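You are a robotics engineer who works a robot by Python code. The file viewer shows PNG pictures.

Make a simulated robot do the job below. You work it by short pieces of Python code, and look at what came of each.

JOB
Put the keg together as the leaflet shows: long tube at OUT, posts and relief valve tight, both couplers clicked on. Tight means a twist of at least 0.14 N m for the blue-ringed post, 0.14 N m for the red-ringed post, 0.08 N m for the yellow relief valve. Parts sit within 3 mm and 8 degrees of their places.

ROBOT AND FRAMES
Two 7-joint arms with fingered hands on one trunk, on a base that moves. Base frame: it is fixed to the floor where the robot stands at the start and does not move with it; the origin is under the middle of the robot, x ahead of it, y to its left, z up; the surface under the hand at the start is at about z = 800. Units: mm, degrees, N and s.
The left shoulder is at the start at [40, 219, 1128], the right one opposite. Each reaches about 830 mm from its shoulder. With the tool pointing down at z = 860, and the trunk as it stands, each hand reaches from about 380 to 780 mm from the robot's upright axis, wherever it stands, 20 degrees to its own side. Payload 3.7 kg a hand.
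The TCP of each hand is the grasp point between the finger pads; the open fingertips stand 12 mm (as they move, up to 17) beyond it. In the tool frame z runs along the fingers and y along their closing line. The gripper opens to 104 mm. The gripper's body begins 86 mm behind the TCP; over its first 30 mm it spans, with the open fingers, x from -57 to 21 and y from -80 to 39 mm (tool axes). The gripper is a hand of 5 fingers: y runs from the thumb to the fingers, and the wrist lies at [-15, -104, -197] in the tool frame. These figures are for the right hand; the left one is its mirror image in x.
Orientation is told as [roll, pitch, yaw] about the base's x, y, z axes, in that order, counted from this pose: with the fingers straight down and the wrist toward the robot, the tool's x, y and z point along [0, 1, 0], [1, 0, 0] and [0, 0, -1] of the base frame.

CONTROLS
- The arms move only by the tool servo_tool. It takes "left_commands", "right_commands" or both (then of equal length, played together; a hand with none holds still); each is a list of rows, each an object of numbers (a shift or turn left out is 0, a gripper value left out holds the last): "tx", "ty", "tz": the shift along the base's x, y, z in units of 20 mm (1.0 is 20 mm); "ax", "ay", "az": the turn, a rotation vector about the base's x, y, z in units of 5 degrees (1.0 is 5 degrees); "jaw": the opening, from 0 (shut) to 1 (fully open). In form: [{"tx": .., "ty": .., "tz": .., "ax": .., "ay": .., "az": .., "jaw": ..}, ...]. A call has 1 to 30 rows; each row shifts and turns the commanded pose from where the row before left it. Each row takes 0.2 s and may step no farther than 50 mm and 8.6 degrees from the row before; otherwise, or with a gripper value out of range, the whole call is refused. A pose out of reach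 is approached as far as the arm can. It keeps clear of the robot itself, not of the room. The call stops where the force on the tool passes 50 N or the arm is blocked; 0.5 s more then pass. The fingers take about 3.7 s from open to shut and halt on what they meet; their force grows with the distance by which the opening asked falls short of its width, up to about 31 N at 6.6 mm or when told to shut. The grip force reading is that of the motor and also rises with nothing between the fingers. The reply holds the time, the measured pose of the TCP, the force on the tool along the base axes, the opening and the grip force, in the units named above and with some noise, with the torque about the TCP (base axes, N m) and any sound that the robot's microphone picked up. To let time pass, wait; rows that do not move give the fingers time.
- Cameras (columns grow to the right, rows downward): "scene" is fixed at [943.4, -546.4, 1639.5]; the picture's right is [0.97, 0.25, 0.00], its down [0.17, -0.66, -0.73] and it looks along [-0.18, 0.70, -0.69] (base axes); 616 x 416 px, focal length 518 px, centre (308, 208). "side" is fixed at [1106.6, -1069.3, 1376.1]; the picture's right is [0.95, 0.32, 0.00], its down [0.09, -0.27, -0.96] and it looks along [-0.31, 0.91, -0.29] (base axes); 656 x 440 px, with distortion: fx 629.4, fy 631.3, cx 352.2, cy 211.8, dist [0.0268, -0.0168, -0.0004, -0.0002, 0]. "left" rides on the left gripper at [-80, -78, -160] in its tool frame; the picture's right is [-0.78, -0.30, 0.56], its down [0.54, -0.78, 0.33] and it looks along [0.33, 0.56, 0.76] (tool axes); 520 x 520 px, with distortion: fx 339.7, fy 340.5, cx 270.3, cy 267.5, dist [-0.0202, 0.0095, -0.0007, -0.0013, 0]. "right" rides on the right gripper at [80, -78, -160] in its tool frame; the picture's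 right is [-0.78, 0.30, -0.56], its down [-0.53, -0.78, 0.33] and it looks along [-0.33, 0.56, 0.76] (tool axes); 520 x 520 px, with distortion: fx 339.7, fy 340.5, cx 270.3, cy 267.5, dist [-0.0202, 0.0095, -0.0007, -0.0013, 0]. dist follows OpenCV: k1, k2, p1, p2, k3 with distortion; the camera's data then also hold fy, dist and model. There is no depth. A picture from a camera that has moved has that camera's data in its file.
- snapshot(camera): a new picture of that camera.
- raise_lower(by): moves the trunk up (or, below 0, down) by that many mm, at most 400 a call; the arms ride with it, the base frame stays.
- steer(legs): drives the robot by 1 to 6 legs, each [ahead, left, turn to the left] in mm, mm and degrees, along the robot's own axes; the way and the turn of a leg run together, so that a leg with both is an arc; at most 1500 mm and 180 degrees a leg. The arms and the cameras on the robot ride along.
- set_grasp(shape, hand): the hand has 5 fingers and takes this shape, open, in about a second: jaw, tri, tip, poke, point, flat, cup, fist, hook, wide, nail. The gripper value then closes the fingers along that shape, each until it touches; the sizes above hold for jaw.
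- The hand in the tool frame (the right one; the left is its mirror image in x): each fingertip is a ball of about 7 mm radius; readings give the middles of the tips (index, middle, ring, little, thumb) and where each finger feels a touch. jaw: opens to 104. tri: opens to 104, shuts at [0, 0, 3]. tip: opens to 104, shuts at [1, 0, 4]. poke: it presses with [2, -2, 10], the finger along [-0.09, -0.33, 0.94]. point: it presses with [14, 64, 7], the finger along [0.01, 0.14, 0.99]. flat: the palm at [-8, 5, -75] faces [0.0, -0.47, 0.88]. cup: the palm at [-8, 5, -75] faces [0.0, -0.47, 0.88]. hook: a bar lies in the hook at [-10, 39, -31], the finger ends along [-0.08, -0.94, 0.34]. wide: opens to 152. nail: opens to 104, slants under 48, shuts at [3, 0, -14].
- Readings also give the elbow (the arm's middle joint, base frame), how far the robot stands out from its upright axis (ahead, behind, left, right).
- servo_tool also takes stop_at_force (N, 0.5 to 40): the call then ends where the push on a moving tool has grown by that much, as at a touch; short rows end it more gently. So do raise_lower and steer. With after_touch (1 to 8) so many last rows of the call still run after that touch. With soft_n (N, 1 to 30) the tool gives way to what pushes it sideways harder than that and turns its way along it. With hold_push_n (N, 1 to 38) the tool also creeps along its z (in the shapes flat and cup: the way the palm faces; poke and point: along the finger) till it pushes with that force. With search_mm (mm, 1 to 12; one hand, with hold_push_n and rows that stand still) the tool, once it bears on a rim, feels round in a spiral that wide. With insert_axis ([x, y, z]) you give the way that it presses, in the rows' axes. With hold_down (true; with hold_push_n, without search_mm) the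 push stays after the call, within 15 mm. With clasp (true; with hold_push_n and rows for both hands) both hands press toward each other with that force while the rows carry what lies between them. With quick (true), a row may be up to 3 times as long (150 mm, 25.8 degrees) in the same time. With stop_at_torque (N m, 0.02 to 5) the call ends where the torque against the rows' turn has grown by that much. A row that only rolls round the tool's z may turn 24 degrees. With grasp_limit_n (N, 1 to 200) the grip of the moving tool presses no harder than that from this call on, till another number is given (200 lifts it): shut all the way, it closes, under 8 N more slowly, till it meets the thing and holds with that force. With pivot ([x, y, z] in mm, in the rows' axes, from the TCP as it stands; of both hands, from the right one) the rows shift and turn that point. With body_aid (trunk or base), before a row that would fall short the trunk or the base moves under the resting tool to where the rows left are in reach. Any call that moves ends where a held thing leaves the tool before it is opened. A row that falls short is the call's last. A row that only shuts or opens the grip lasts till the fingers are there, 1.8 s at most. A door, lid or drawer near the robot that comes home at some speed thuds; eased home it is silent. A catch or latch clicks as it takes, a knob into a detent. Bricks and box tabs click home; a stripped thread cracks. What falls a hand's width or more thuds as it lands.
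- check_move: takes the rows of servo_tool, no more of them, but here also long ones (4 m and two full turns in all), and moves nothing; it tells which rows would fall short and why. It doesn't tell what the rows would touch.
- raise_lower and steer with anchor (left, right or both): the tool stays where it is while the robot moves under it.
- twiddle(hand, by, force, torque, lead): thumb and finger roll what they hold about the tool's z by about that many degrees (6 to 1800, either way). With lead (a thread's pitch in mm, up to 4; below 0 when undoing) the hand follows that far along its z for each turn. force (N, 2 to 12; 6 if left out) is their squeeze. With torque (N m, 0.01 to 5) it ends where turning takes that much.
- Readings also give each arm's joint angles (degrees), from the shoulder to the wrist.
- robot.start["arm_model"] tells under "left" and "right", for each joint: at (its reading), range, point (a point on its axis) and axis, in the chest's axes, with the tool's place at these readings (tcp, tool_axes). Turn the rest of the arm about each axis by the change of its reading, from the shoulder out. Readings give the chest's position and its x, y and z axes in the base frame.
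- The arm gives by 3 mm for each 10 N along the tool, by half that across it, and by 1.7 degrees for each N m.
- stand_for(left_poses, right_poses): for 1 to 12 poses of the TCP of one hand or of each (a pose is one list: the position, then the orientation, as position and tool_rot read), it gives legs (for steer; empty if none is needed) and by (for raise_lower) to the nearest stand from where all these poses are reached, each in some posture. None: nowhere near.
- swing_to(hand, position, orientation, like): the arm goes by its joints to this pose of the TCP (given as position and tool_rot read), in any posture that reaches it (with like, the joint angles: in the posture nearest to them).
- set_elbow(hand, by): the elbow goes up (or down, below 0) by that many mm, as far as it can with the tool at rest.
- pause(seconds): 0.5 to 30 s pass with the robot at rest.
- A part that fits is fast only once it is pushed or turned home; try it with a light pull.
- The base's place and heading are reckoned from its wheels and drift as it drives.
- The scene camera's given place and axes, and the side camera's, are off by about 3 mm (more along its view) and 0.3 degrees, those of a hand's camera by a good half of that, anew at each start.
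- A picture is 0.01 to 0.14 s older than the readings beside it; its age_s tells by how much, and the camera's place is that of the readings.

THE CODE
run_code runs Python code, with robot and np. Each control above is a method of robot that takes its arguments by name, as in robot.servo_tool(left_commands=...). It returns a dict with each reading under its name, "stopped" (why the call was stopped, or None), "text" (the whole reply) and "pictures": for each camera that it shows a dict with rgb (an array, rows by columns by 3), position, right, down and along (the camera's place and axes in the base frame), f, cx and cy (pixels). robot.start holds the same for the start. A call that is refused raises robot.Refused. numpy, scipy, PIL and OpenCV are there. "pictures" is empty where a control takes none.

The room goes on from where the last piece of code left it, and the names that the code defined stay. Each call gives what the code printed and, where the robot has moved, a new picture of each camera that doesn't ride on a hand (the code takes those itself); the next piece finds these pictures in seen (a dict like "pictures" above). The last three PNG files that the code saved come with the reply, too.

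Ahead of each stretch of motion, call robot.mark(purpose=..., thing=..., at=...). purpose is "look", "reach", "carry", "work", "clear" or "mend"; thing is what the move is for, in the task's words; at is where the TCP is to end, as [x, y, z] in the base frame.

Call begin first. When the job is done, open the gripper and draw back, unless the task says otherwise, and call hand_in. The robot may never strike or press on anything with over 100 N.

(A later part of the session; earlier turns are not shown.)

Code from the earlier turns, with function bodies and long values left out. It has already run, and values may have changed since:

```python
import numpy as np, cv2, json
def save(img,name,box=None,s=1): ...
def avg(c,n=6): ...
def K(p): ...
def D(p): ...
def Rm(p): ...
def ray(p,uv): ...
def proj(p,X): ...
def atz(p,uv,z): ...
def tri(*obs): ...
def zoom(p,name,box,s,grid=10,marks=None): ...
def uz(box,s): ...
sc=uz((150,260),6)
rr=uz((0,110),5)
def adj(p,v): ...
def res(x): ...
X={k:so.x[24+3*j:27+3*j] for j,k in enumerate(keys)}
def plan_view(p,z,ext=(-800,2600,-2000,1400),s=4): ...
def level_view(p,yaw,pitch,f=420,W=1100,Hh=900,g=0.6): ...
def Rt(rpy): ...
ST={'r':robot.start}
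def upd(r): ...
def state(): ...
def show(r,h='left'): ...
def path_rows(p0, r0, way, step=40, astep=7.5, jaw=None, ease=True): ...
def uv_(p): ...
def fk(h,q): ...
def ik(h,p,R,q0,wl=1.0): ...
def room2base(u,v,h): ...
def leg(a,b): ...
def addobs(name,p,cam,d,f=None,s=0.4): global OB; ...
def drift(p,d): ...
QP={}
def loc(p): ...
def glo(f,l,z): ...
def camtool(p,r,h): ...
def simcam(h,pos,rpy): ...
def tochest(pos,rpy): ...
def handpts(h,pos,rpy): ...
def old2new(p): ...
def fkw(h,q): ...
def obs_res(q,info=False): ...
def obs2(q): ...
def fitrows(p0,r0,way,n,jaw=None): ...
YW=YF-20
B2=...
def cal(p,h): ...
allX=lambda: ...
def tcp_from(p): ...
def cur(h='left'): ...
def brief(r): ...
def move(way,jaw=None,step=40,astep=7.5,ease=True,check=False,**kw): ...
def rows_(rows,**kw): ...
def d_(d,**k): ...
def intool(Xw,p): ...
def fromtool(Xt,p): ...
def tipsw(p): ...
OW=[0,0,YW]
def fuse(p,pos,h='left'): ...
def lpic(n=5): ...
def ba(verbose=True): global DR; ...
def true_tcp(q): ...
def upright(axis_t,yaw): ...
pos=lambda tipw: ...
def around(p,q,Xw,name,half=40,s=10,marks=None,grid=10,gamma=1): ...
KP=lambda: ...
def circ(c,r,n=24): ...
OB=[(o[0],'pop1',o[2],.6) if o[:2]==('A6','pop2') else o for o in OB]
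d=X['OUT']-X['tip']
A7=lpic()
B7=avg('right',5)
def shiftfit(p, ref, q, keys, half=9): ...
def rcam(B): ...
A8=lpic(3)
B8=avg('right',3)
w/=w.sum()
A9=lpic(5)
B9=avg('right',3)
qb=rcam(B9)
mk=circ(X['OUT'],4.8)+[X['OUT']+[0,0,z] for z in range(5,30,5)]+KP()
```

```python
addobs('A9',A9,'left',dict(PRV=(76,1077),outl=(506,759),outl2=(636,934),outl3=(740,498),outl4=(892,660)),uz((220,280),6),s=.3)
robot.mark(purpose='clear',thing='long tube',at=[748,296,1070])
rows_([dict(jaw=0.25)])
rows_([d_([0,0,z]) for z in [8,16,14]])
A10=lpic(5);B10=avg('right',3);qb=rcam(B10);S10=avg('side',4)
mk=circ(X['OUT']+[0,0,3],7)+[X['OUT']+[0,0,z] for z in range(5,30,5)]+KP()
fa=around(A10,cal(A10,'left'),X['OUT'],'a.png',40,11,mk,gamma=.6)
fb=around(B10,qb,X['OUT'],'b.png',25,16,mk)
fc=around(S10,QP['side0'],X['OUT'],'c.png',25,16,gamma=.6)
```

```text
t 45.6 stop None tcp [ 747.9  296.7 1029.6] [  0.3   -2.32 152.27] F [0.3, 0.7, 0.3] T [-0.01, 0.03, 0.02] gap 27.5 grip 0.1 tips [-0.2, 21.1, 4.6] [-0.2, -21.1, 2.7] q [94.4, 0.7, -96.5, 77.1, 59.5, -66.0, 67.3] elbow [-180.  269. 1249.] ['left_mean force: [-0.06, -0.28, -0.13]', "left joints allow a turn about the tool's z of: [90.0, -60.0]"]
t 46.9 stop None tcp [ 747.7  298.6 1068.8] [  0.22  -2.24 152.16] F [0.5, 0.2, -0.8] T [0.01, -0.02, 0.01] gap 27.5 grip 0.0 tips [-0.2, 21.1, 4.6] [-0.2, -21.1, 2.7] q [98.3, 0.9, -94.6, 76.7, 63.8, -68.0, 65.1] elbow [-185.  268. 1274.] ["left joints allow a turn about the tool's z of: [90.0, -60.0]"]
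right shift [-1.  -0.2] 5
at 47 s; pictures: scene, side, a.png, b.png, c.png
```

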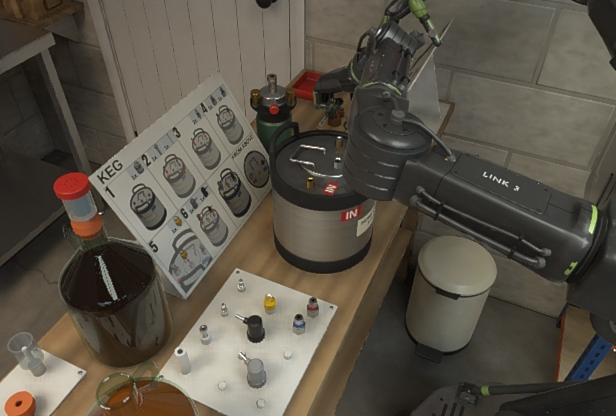

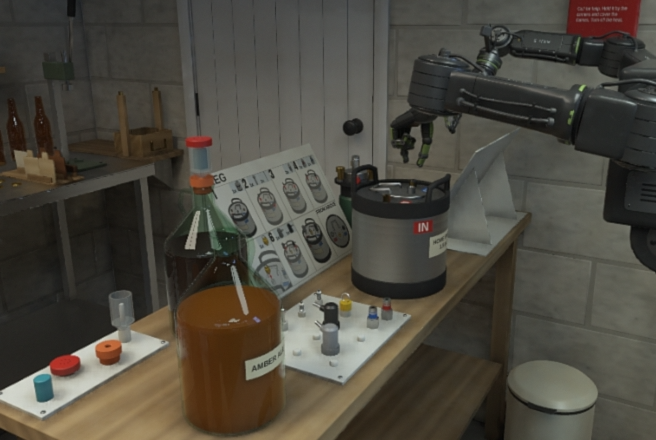

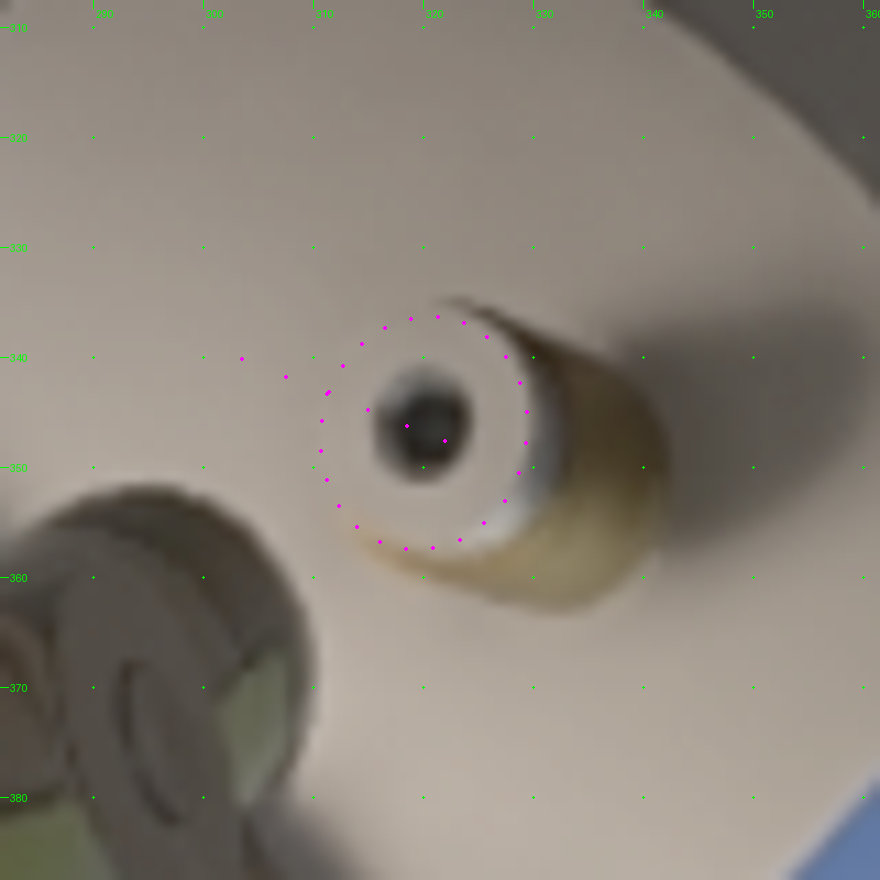

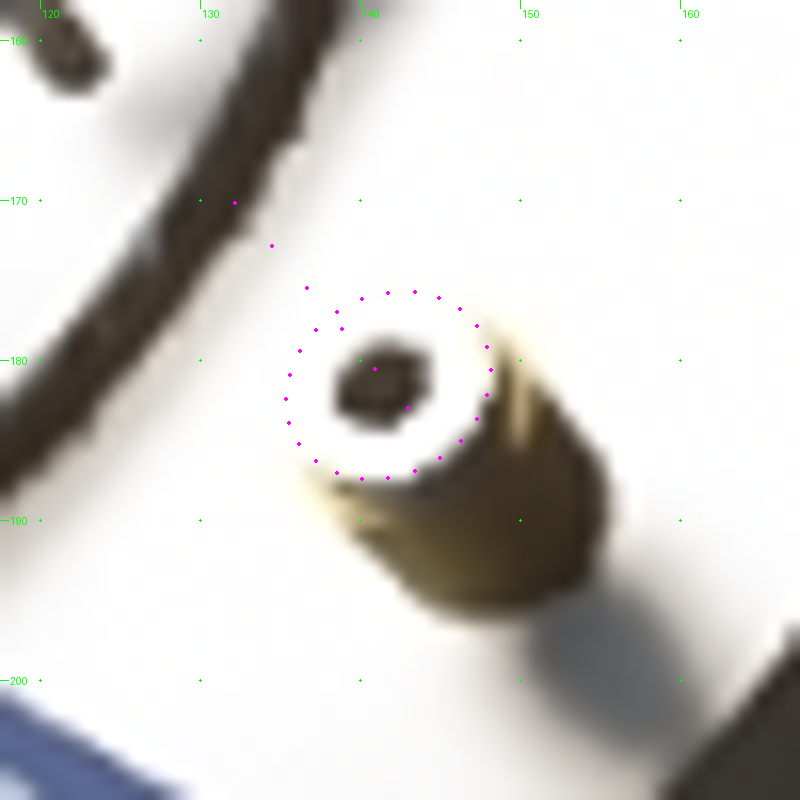

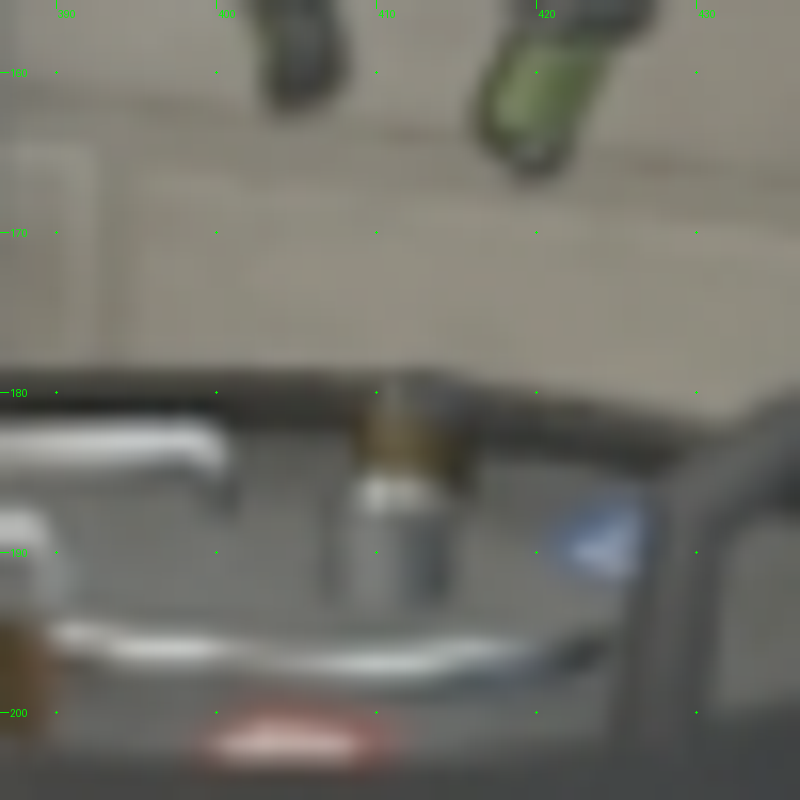

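```python
GX=np.array([-1.2,-0.7,0])   # where a pinched thing sits in the tool frame
def over(Xw,z,o): return np.r_[(np.array(Xw)-Rt(o)@GX)[:2],z]
robot.mark(purpose='reach',thing='short tube',at=over(X['short'],838,OW).round(1).tolist())
print(loc(X['short']))
move([(glo(0,100,1078),OW),(glo(50,270,1020),OW),(over(X['short'],880,OW),OW)],step=42,check=True,jaw=0.25)
A11=lpic(5)
zoom(A11,'a.png',(250,130,520,520),4,marks=proj(cal(A11,'left'),allX()))
```

```text
[ 86.53474409 340.82529879 847.03089277]
aim [607.8 -97.3 880. ] 14 t 50.8 stop None tcp [606.8 -97.6 881.2] [ 1.000e-01 -7.000e-02  1.522e+02] F [0.4, 0.1, -0.1] T [0.03, -0.01, 0.03] gap 27.5 grip 0.1 tips [-0.2, 21.1, 4.6] [-0.2, -21.1, 2.7] q [77.3, 46.2, -97.8, 70.2, 79.7, -34.3, 11.9] elbow [-266.  500. 1177.] ["left joints allow a turn about the tool's z of: [0.0, -120.0]"]
at 51 s; pictures: scene, side, a.png
```

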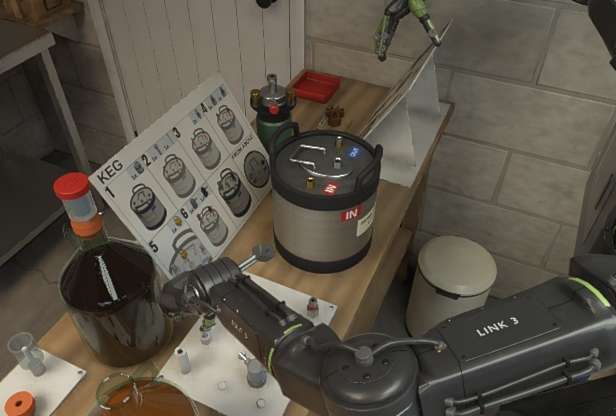

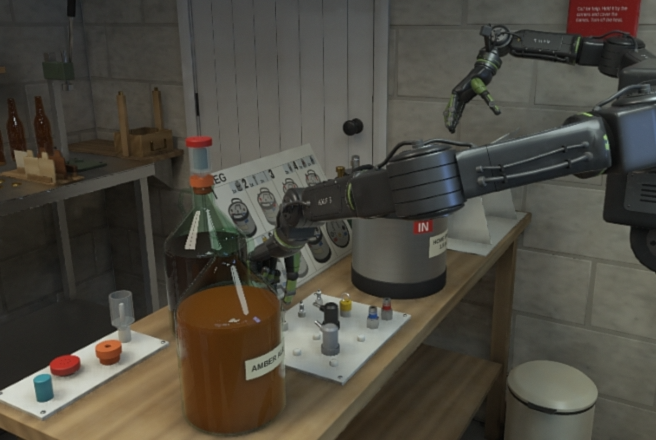

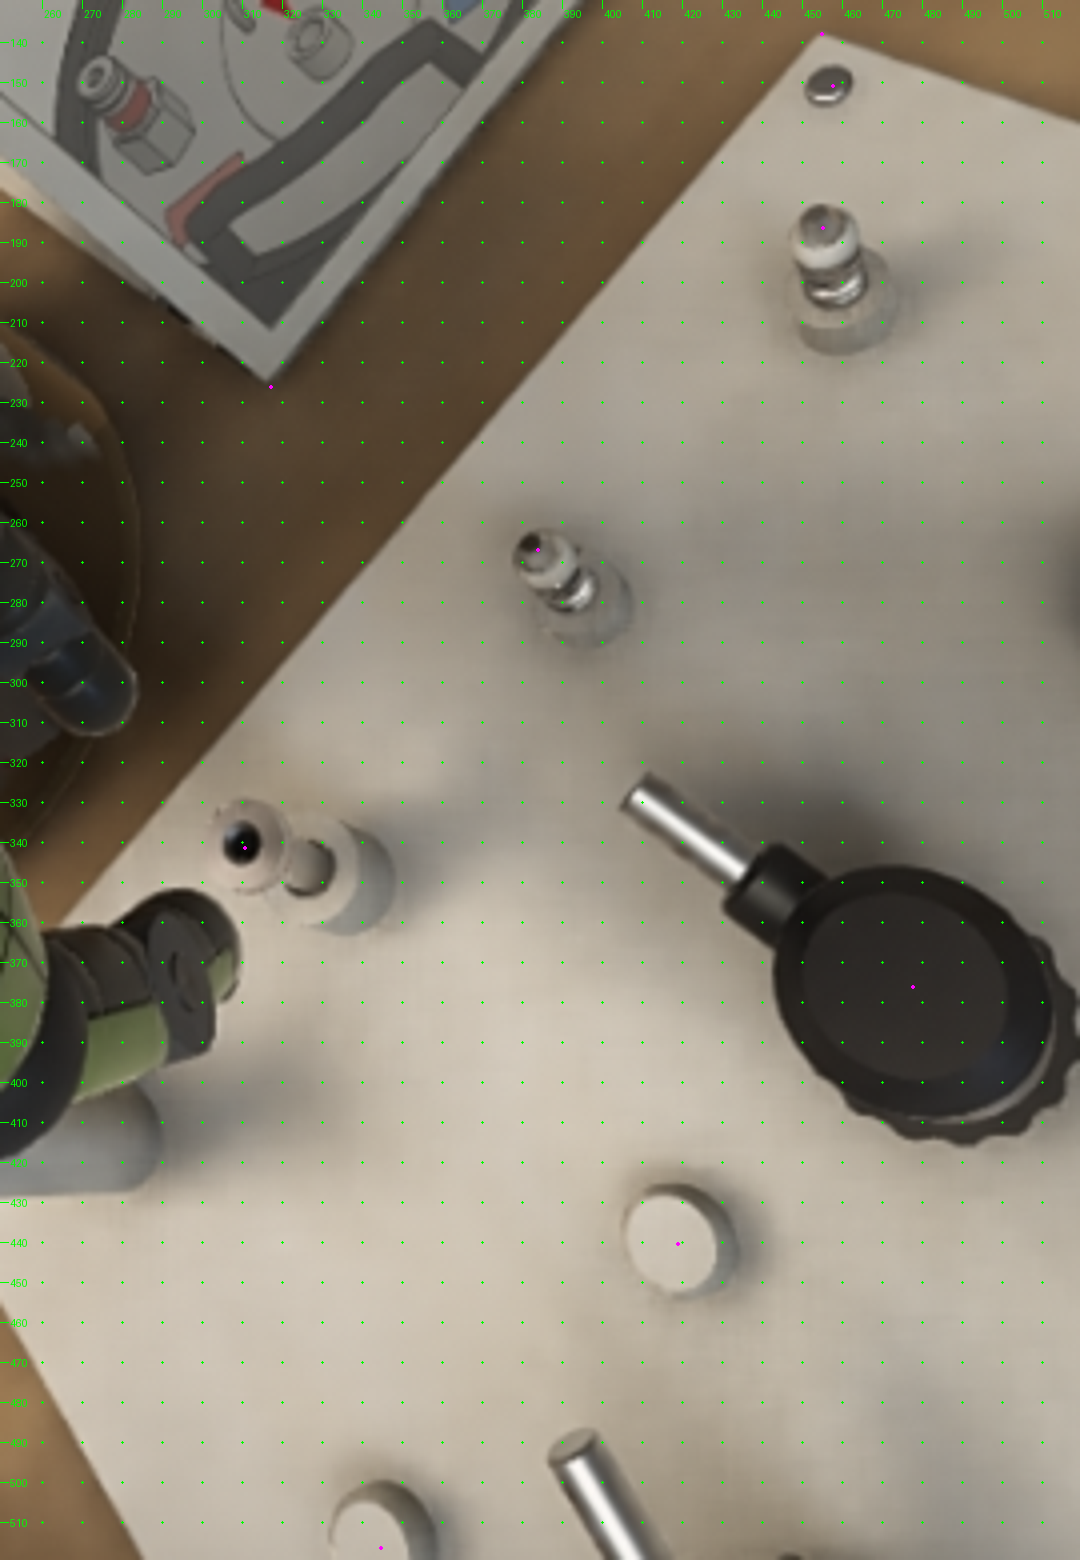

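```python
f_=uz((250,130),4)
addobs('A11',A11,'left',dict(short=(241,843),s1=(828,85),c1=(820,31),leaf=(267,382),k4=(672,1243),black=(905,985),pop1=(534,548),pop2=(821,225)),f_,s=.35)
ba(['short','pop1','pop2','black','OUT','PRV','IN'])
t,o_=true_tcp(QP['A11']);print(t,o_,'short in tool',(X['short']-t)@Rt(o_))
def zon(q,uv,xy):
    o,d=ray(q,uv);k=np.dot(np.array(xy[:2])-o[:2],d[:2])/np.dot(d[:2],d[:2]);p=o+k*d;return round(p[2],1),(p[:2]-xy[:2]).round(1)
print('holder top',zon(QP['A11'],f_(309,868),X['short']))
fA=uz((260,265),5)
print('black barb',tri((QP['A11'],f_(636,792)),(QP['A1'],fA(669,440)),(QP['scene0'],sc(516,331)),(QP['right0'],rr(266,524))))
print('grey barb',tri((QP['A11'],f_(572,1447)),(QP['A1'],fA(565,671)),(QP['scene0'],sc(542,558)),(QP['right0'],rr(583,588))))
zoom(A11,'b.png',(365,170,485,300),8)
def goto_rel(t,o_,tgt,o,**kw):
    jaw=kw.pop('jaw',None);step=kw.pop('step',16);extra=kw.pop('extra',[])
    return rows_(path_rows(t,o_,[(tgt,o)],step=step,jaw=jaw)+extra,**kw)
goto_rel(t,o_,over(X['short'],X['short'][2]-8.3,OW),OW,jaw=0.21)
A12=lpic(4)
zoom(A12,'a.png',(220,260,420,400),6,marks=proj(cal(A12,'left'),[fromtool(GX+[0,0,-8.3],A12)]))
```

```text
cost 46.8 168 drift [-28.41 -12.55   2.34] {'scene': [-0.12, 0.19, 3.72, -0.12, -0.14, 0.27], 'side': [-0.55, 0.78, 2.53, 0.2, -0.01, -0.04], 'left': [-1.19, -0.33, 1.99, 0.14, 0.01, 0.12], 'right': [0.03, 0.6, 0.9, 0.0, -0.1, -0.07]}
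IN [ 729.6  160.  1017.9] {'scene0': [0.2, 0.2], 'side0': [-0.0, 0.2], 'left0': [-0.5, 0.2], 'B2': [0.0, -0.0], 'A6': [-0.0, 0.1]}
OUT [ 748.   298.1 1017.1] {'scene0': [-0.1, 0.7], 'side0': [-0.2, -0.2], 'left0': [0.2, 0.1], 'B2': [-0.1, -0.0], 'A6': [0.2, 0.0], 'B6': [0.1, -0.2]}
PRV [ 764.7  225.4 1022.1] {'scene0': [0.0, 0.7], 'side0': [-0.4, 0.4], 'left0': [-0.1, -0.5], 'B2': [0.0, 0.1], 'A6': [-0.0, 0.1], 'B6': [-0.2, 0.2], 'A9': [-0.1, -0.2]}
black [692.6 -58.9 856.1] {'scene0': [-0.3, 0.2], 'side0': [0.2, -0.0], 'right0': [0.3, 0.0], 'A1': [-0.0, -0.2], 'A11': [0.1, -0.1]}
pop1 [617.7 -32.2 838.5] {'scene0': [0.1, -0.2], 'side0': [0.6, 1.0], 'right0': [0.7, -0.0], 'A1': [-0.0, 0.1], 'A2': [0.2, 0.1], 'A3': [-0.2, -0.2], 'A6': [0.5, 0.1], 'A11': [-0.1, -0.1]}
pop2 [627.   31.5 837.6] {'scene0': [0.3, -0.2], 'side0': [0.5, -0.0], 'left0': [0.7, -0.2], 'A1': [0.3, -0.1], 'A11': [-0.1, 0.0]}
short [608.7 -96.4 847.2] {'scene0': [0.1, 0.1], 'right0': [0.2, -0.1], 'A1': [-0.0, -0.1], 'A2': [0.1, -0.2], 'B2': [0.2, -0.0], 'A3': [-0.1, -0.1], 'A11': [-0.0, 0.3]}
[607.1989781  -97.54074207 880.14351406] [ 8.22679202e-02 -5.49235905e-02  1.52227722e+02] short in tool [-1.75878054 -0.83965887 32.92694492]
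holder top (np.float64(822.2), array([-0. ,  0.1]))
black barb (array([655.2, -56.6, 851.5]), [[0.1, 0.1], [-0.2, 0.1], [0.1, -0.0], [-0.2, 0.0]])
grey barb (array([ 691.6, -125.8,  850.9]), [[1.0, 0.5], [0.0, -0.0], [-0.2, -0.1], [0.1, 0.1]])
t 52.1 stop None tcp [607.3 -98.8 838.9] [-0.0000e+00 -1.3000e-01  1.5234e+02] F [0.3, 1.0, 0.8] T [0.0, 0.01, 0.0] gap 18.3 grip 0.1 tips [0.1, 18.4, 3.5] [0.0, -18.6, 3.5] q [72.4, 43.7, -97.3, 65.3, 79.8, -30.0, 9.8] elbow [-260.  489. 1153.] ["left joints allow a turn about the tool's z of: [0.0, 0.0]"]
at 52 s; pictures: scene, side, b.png, a.png
```

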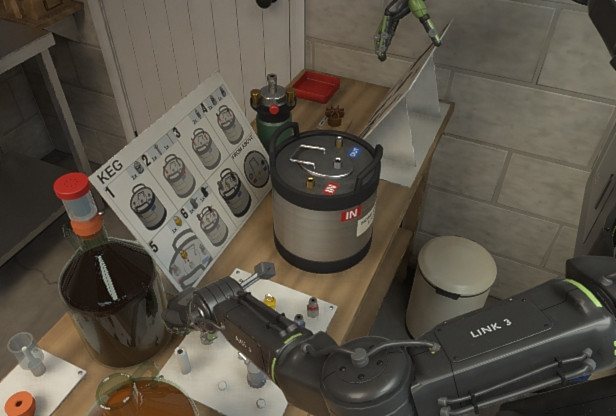

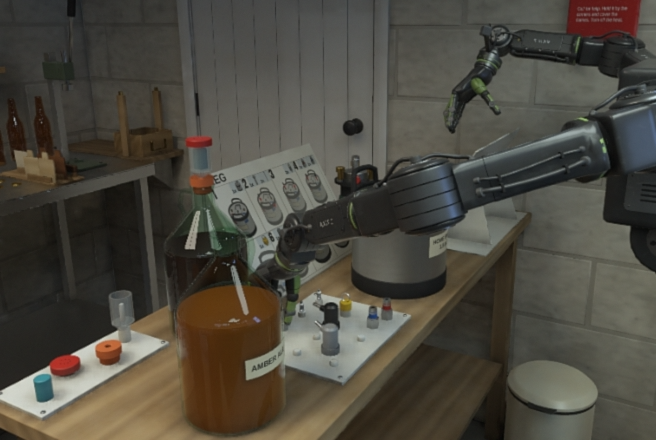

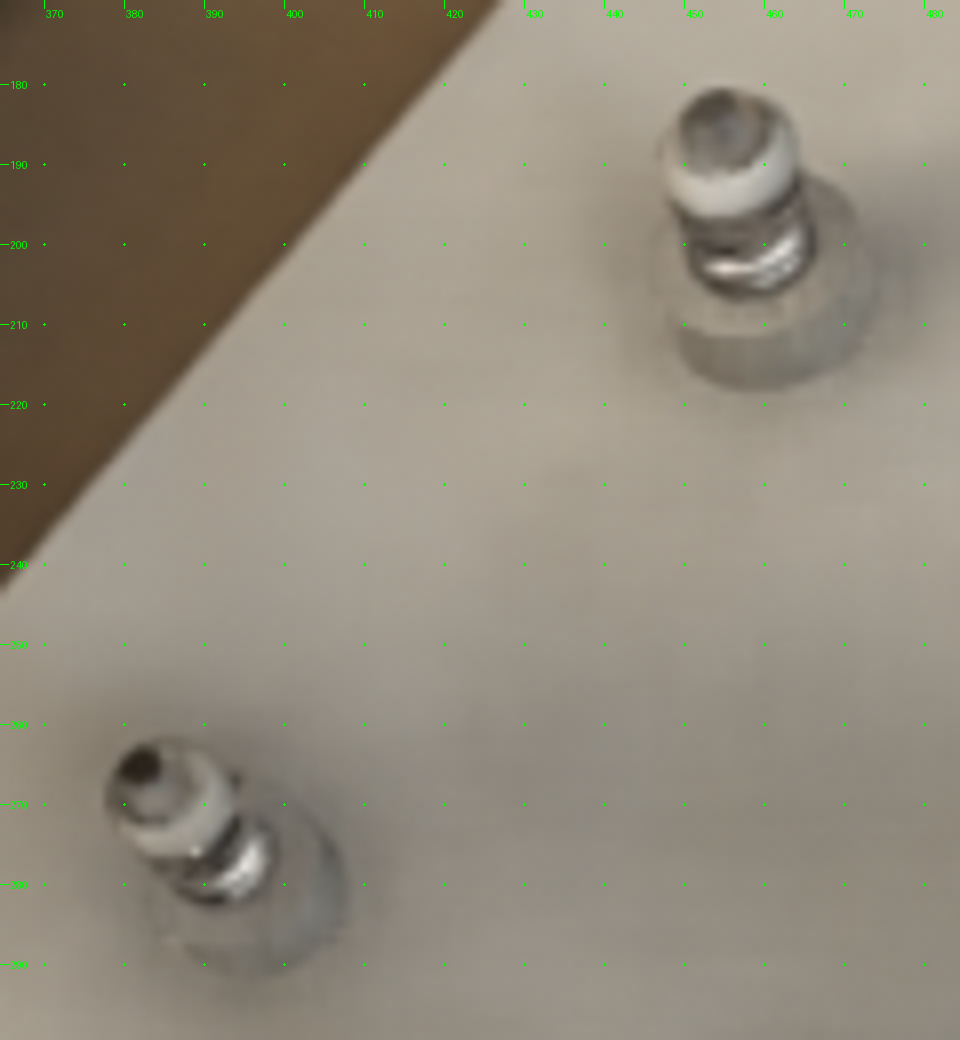

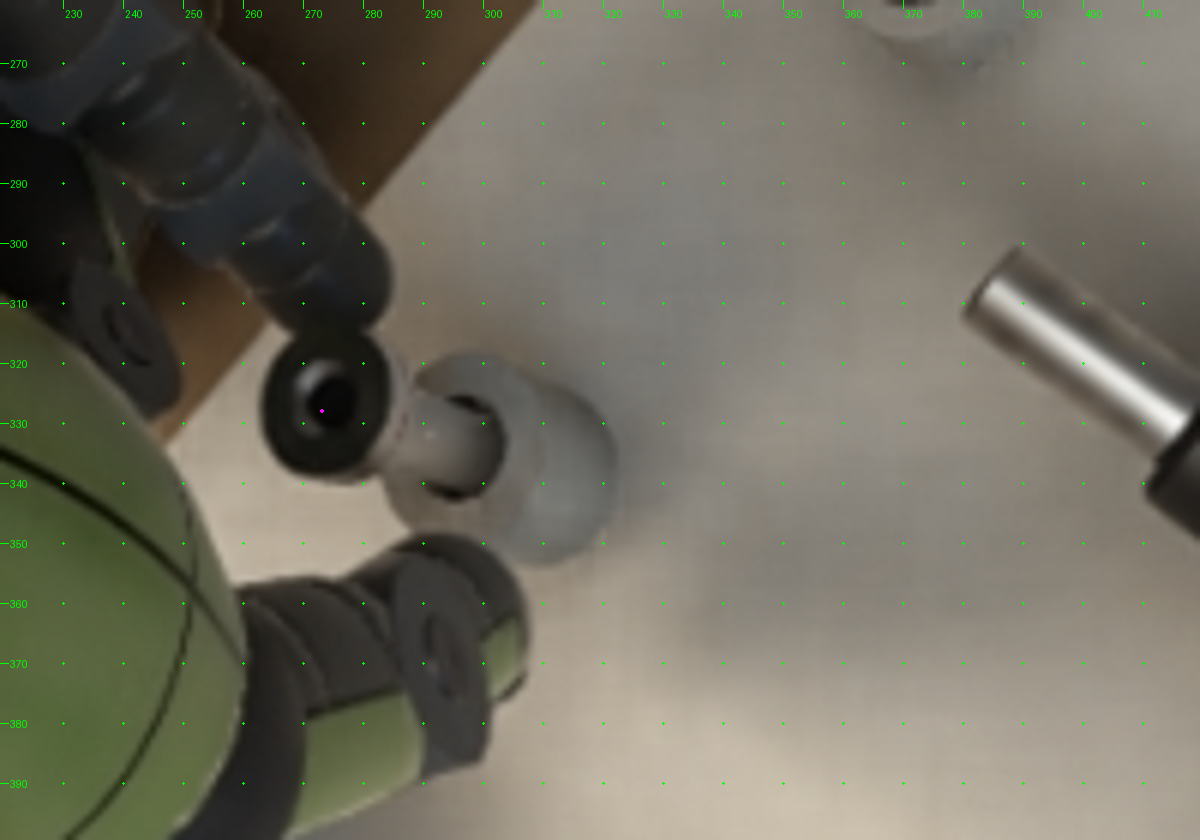

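```python
def pix2tool(uv,z):
    q=cal(A12,'left');o,d=ray(q,uv);t,oo=tcp_from(A12);R=Rt(oo);o=(o-t)@R;d=d@R;return o+d*(z-o[2])/d[2]
def tool2pix(Xt): return proj(cal(A12,'left'),fromtool(Xt,A12))
e=pix2tool(uz((220,260),6)(325,399),-8.3)-GX;e[2]=0;print(e)
rows_([d_(Rt(OW)@e,jaw=0.18),dict(jaw=0.0)],grasp_limit_n=12)
robot.mark(purpose='carry',thing='short tube to the IN port',at=(X['IN']+[0,0,13]).round(1).tolist())
assert 2.5<ST['r']['left_finger_gap']<12
rows_([d_([0,0,z]) for z in [4,9,13,14,10]])
A13=lpic(4);S13=avg('side',4);C13=avg('scene',4)
ax=[GX+[0,0,z] for z in [-8.3,0,10,20,32]]
zoom(A13,'a.png',(250,290,340,380),10,marks=tool2pix(ax))
fb=around(S13,QP['side0'],fromtool(ax[-1],A13),'b.png',25,16,fromtool(ax,A13),gamma=.7)
fc=around(C13,QP['scene0'],fromtool(ax[-1],A13),'c.png',25,16,fromtool(ax,A13),gamma=.7)
```

```text
[-0.67235933  0.86001019  0.        ]
t 54.5 stop None tcp [607.8 -97.7 838.8] [ -0.    -0.2  152.26] F [-1.1, 0.0, 0.6] T [-0.01, 0.01, -0.03] gap 4.2 grip 11.6 tips [-3.2, 6.7, 3.7] [-0.4, -9.5, 1.8] q [72.4, 43.6, -97.3, 65.3, 79.6, -30.0, 9.9] elbow [-261.  490. 1150.] ['left_touch: [[-2.9, 2.5, 4.1], -, -, -, [-0.7, -5.0, 2.8]]', "left joints allow a turn about the tool's z of: [0.0, 0.0]"]
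t 55.9 stop None tcp [608.5 -97.6 889.1] [ 5.0000e-02 -7.0000e-02  1.5214e+02] F [0.4, 0.5, -0.1] T [-0.01, 0.0, -0.03] gap 4.0 grip 12.1 tips [-3.2, 6.7, 3.7] [-0.1, -9.0, 0.9] q [78.6, 47.0, -98.1, 71.6, 79.6, -35.2, 12.6] elbow [-264.  503. 1181.] ['left_touch: [[-2.9, 2.9, 4.1], -, -, -, [-1.0, -5.0, 2.1]]', "left joints allow a turn about the tool's z of: [0.0, -120.0]"]
at 56 s; pictures: scene, side, a.png, b.png, c.png
```

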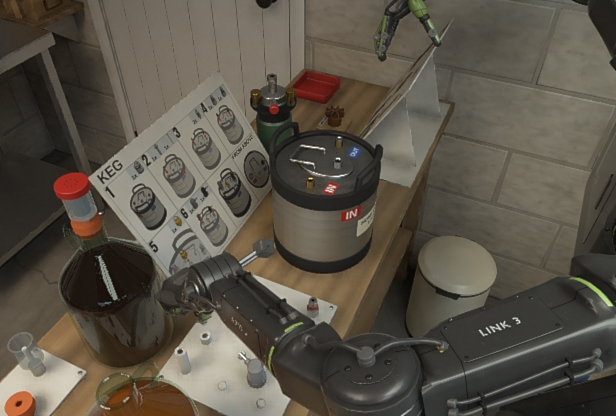

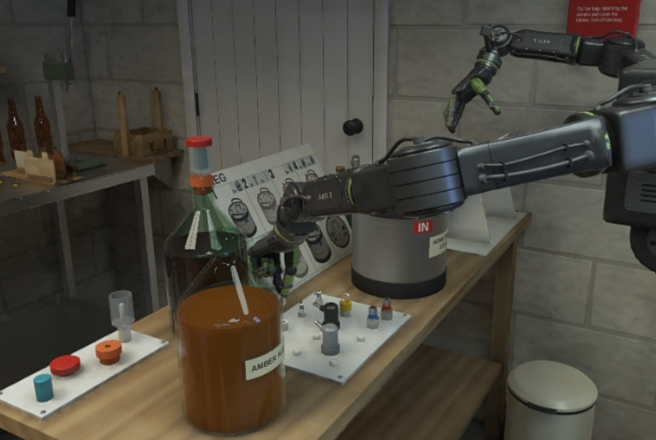

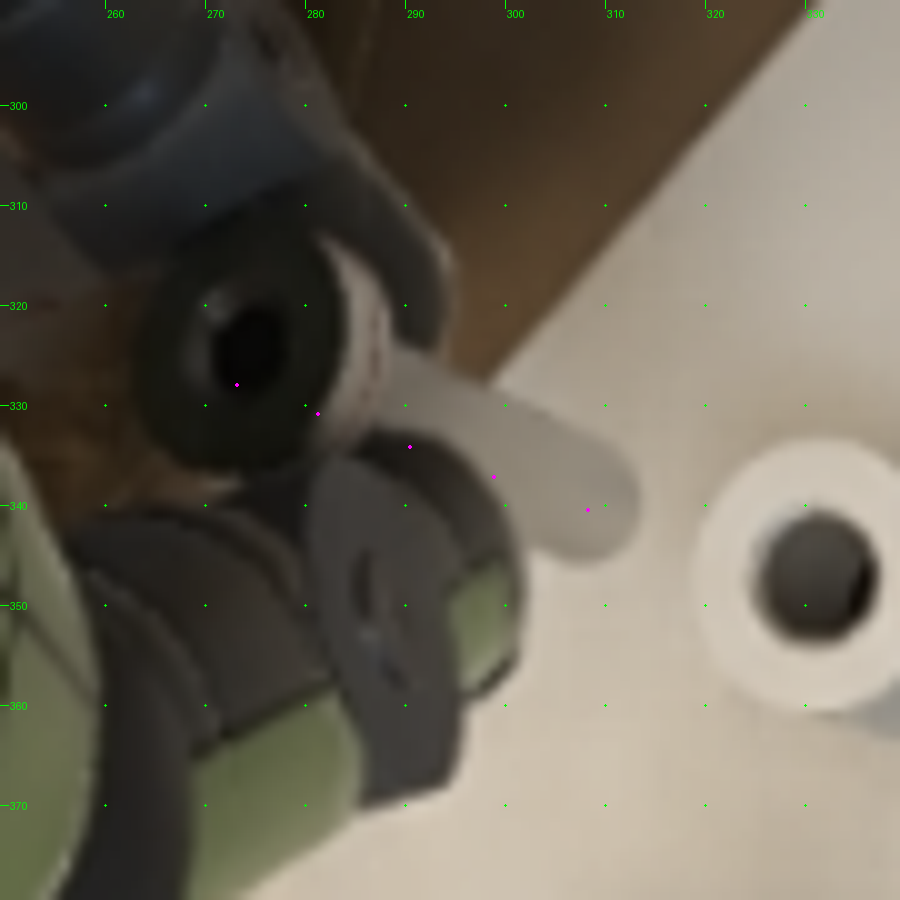

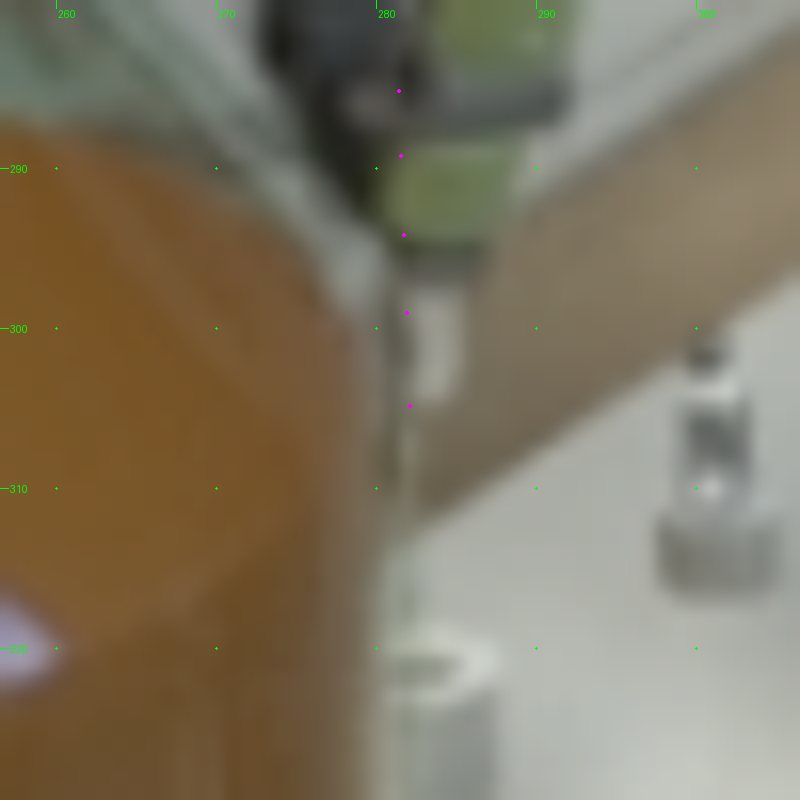

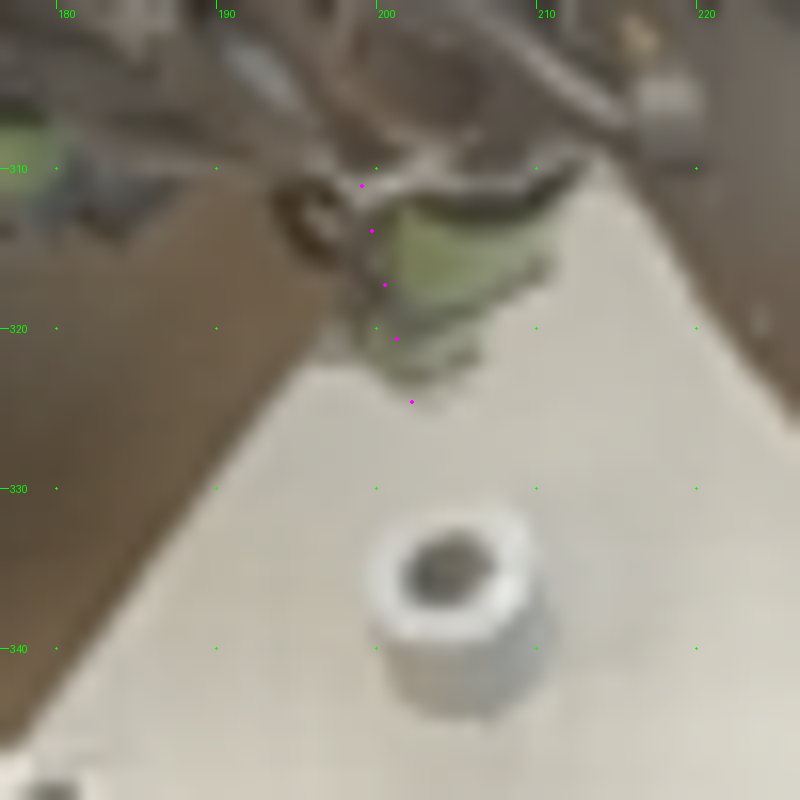

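```python
f_=uz((250,290),10);TOPT=pix2tool(f_(241,348),-8.5);TIPT=pix2tool(f_(580,498),31.5);print(TOPT,TIPT)
o=upright(TIPT-TOPT,YW);print(o)
pos=lambda tipw:np.array(tipw)-Rt(o)@TIPT
move([(glo(60,290,1020),o),(glo(10,130,1080),o),(pos(X['IN']+[0,0,9]),o)],step=40,check=True)
A14=lpic();B14=avg('right',4);qb=rcam(B14)
mk=circ(fromtool(TIPT,A14),4)+circ(X['IN'],4.8)+KP()
fa=uz((250,290),7);zoom((255*(A14['rgb']/255.)**.7).astype(np.uint8),'a.png',(250,290,400,450),7,marks=proj(cal(A14,'left'),mk))
fb=around(B14,qb,X['IN'],'b.png',30,14,mk,gamma=.8)
```

```text
[-2.26967665  0.94895932 -8.5       ] [-1.22883861  0.03710822 31.5       ]
[ -1.49055432  -1.30546258 152.10479579]
aim [ 729.4  157.8 1058.4] 11 t 59.5 stop stopped in row 11 (left hand): the held thing left the tool; the commanded pose is now the measured one tcp [ 730.1  159.3 1057.5] [ -1.56  -1.33 151.8 ] F [-0.1, 0.6, -0.3] T [0.0, -0.02, 0.01] gap 0.0 grip 0.5 tips [-2.5, 4.9, 4.3] [-1.6, -8.0, 2.6] q [97.5, 25.8, -95.1, 96.9, 64.4, -64.2, 61.0] elbow [-203.  404. 1267.] ["left joints allow a turn about the tool's z of: [120.0, -130.0]", 'stopped in row 11 (left hand): the held thing left the tool; the commanded pose is now the measured one']
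right shift [-0.6 -0.1] 5
at 59 s; pictures: scene, side, a.png, b.png
```

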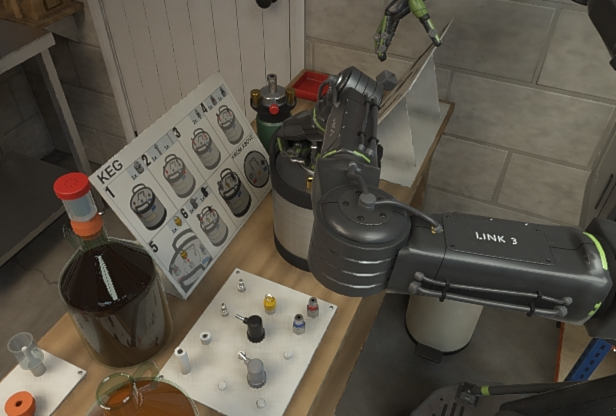

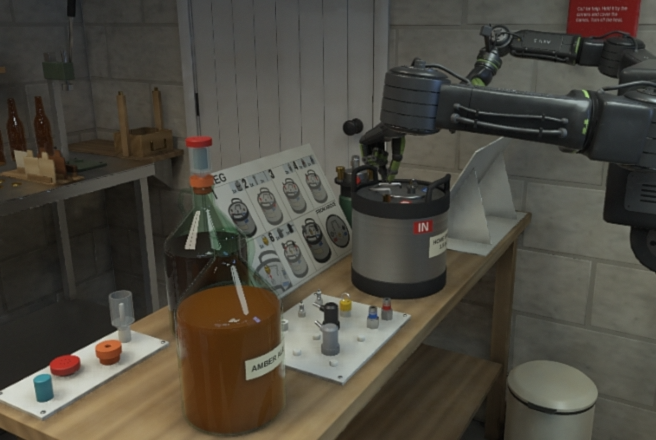

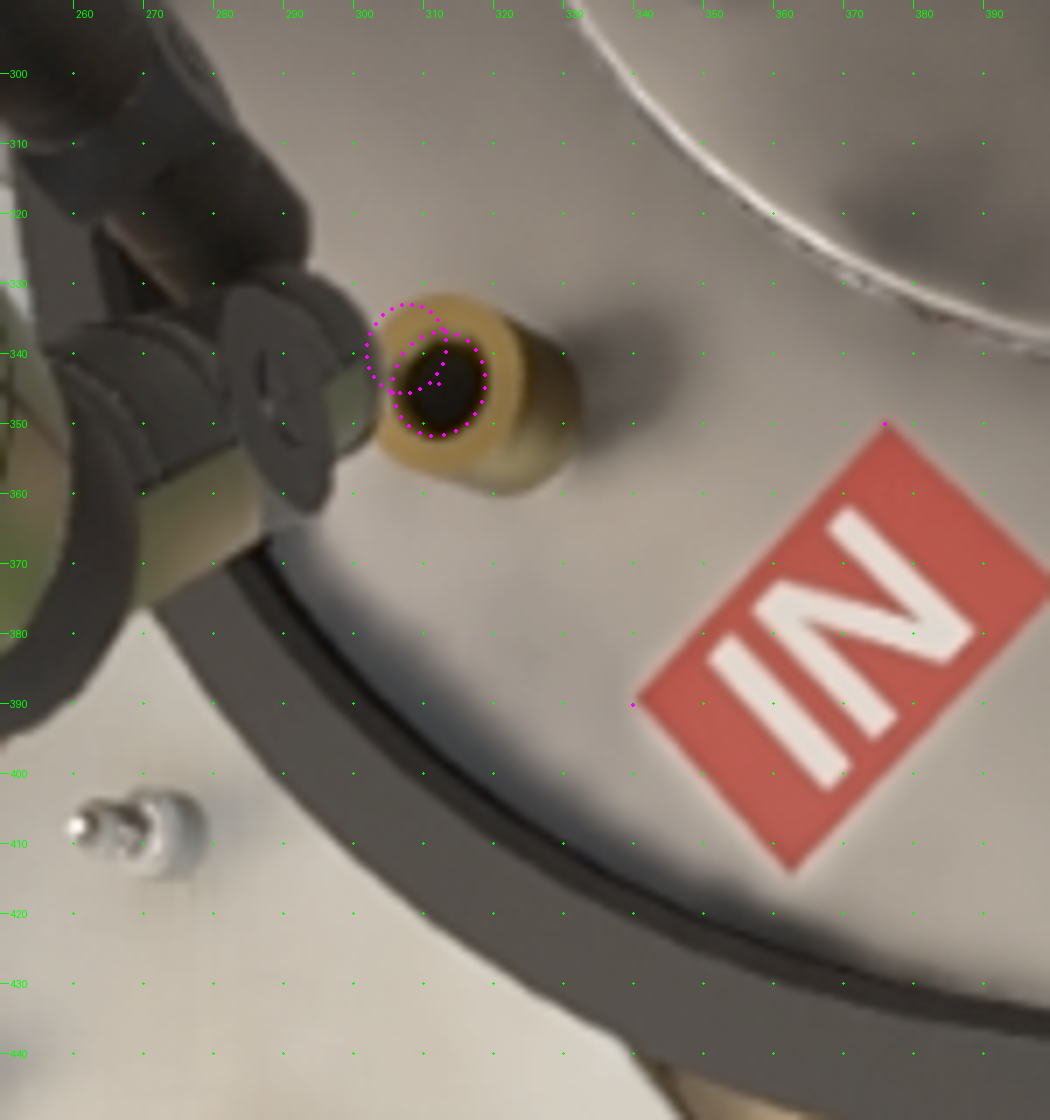

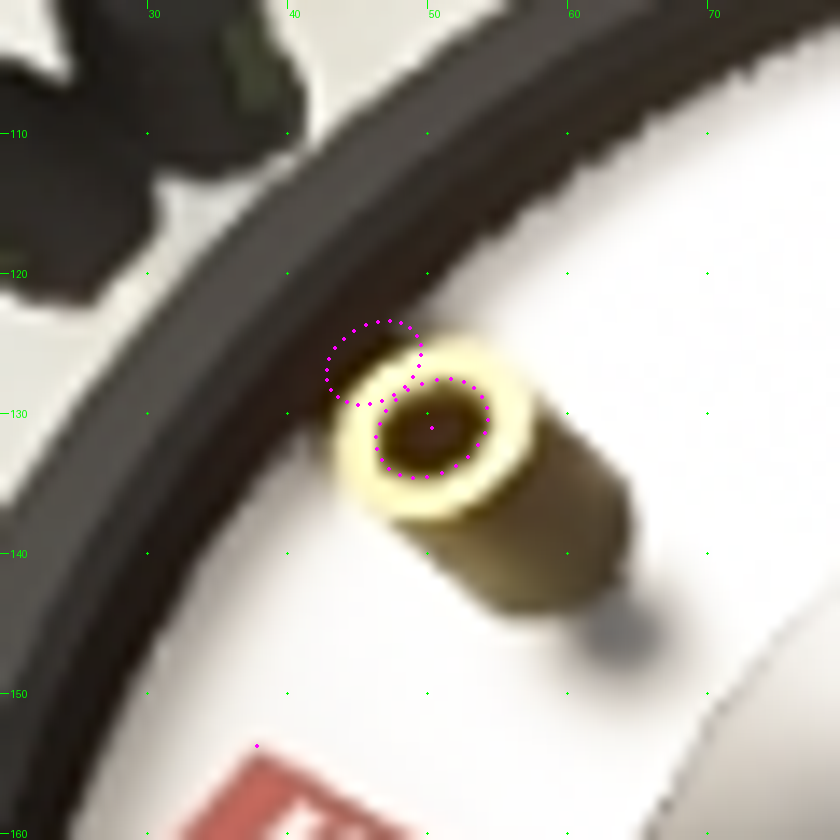

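```python
save((255*(A14['rgb']/255.)**.7),'a.png',s=2);save(B14,'b.png',s=2)
S14=avg('side',4);save((255*(S14['rgb']/255.)**.7),'c.png',(250,120,560,400),4)
print(ST['r']['text'])
```

```text
time_s: 59.5
left_position: [728.5, 159.8, 1058.8]
left_tool_rot: [-1.7, -1.3, 151.7]
left_ft_force: [-0.1, 0.6, -0.3]
left_ft_torque: [0.0, -0.02, 0.01]
left_finger_gap: 0.0
left_grasp_force: 0.5
left_shape: tip
left_fingertips: [[-2.5, 4.9, 4.3], [8.1, -4.1, -51.1], [25.2, -7.2, -58.1], [35.6, -7.8, -65.2], [-1.6, -8.0, 2.6]]
left_joint angles: [97.5, 25.8, -95.1, 96.9, 64.4, -64.2, 61.0]
left_elbow: [887.3, -199.2, 1266.9]
right_position: [844.5, 494.9, 1138.6]
right_tool_rot: [34.2, 19.9, -172.9]
right_ft_force: [0.2, 0.1, -0.8]
right_ft_torque: [-0.01, 0.0, -0.01]
right_finger_gap: 103.5
right_grasp_force: 0.2
right_shape: jaw
right_fingertips: [[5.5, 58.8, 3.6], [-11.0, 58.8, 4.1], [-27.2, 58.8, 0.6], [-43.1, 57.5, -19.5], [-0.5, -58.8, 2.8]]
right_joint angles: [114.2, 62.9, -108.6, 73.5, -50.7, 79.0, -172.1]
right_elbow: [1168.8, 598.2, 1288.6]
left joints allow a turn about the tool's z of: [120.0, -130.0]
trunk travel left (down, up): [-465.0, 6.0]
robot x, y, heading: [1269.4, 80.4, 169.9]
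stands out: [595.0, 293.0, 401.0, 561.0]
chest position: [1268.5, 82.1, 1226.9]
chest axes: [[-0.9854, 0.1703, -0.003], [-0.1703, -0.9854, 0.0015], [-0.0027, 0.0019, 1.0]]
stopped in row 11 (left hand): the held thing left the tool; the commanded pose is now the measured one
at 59 s; pictures: a.png, b.png, c.png
```

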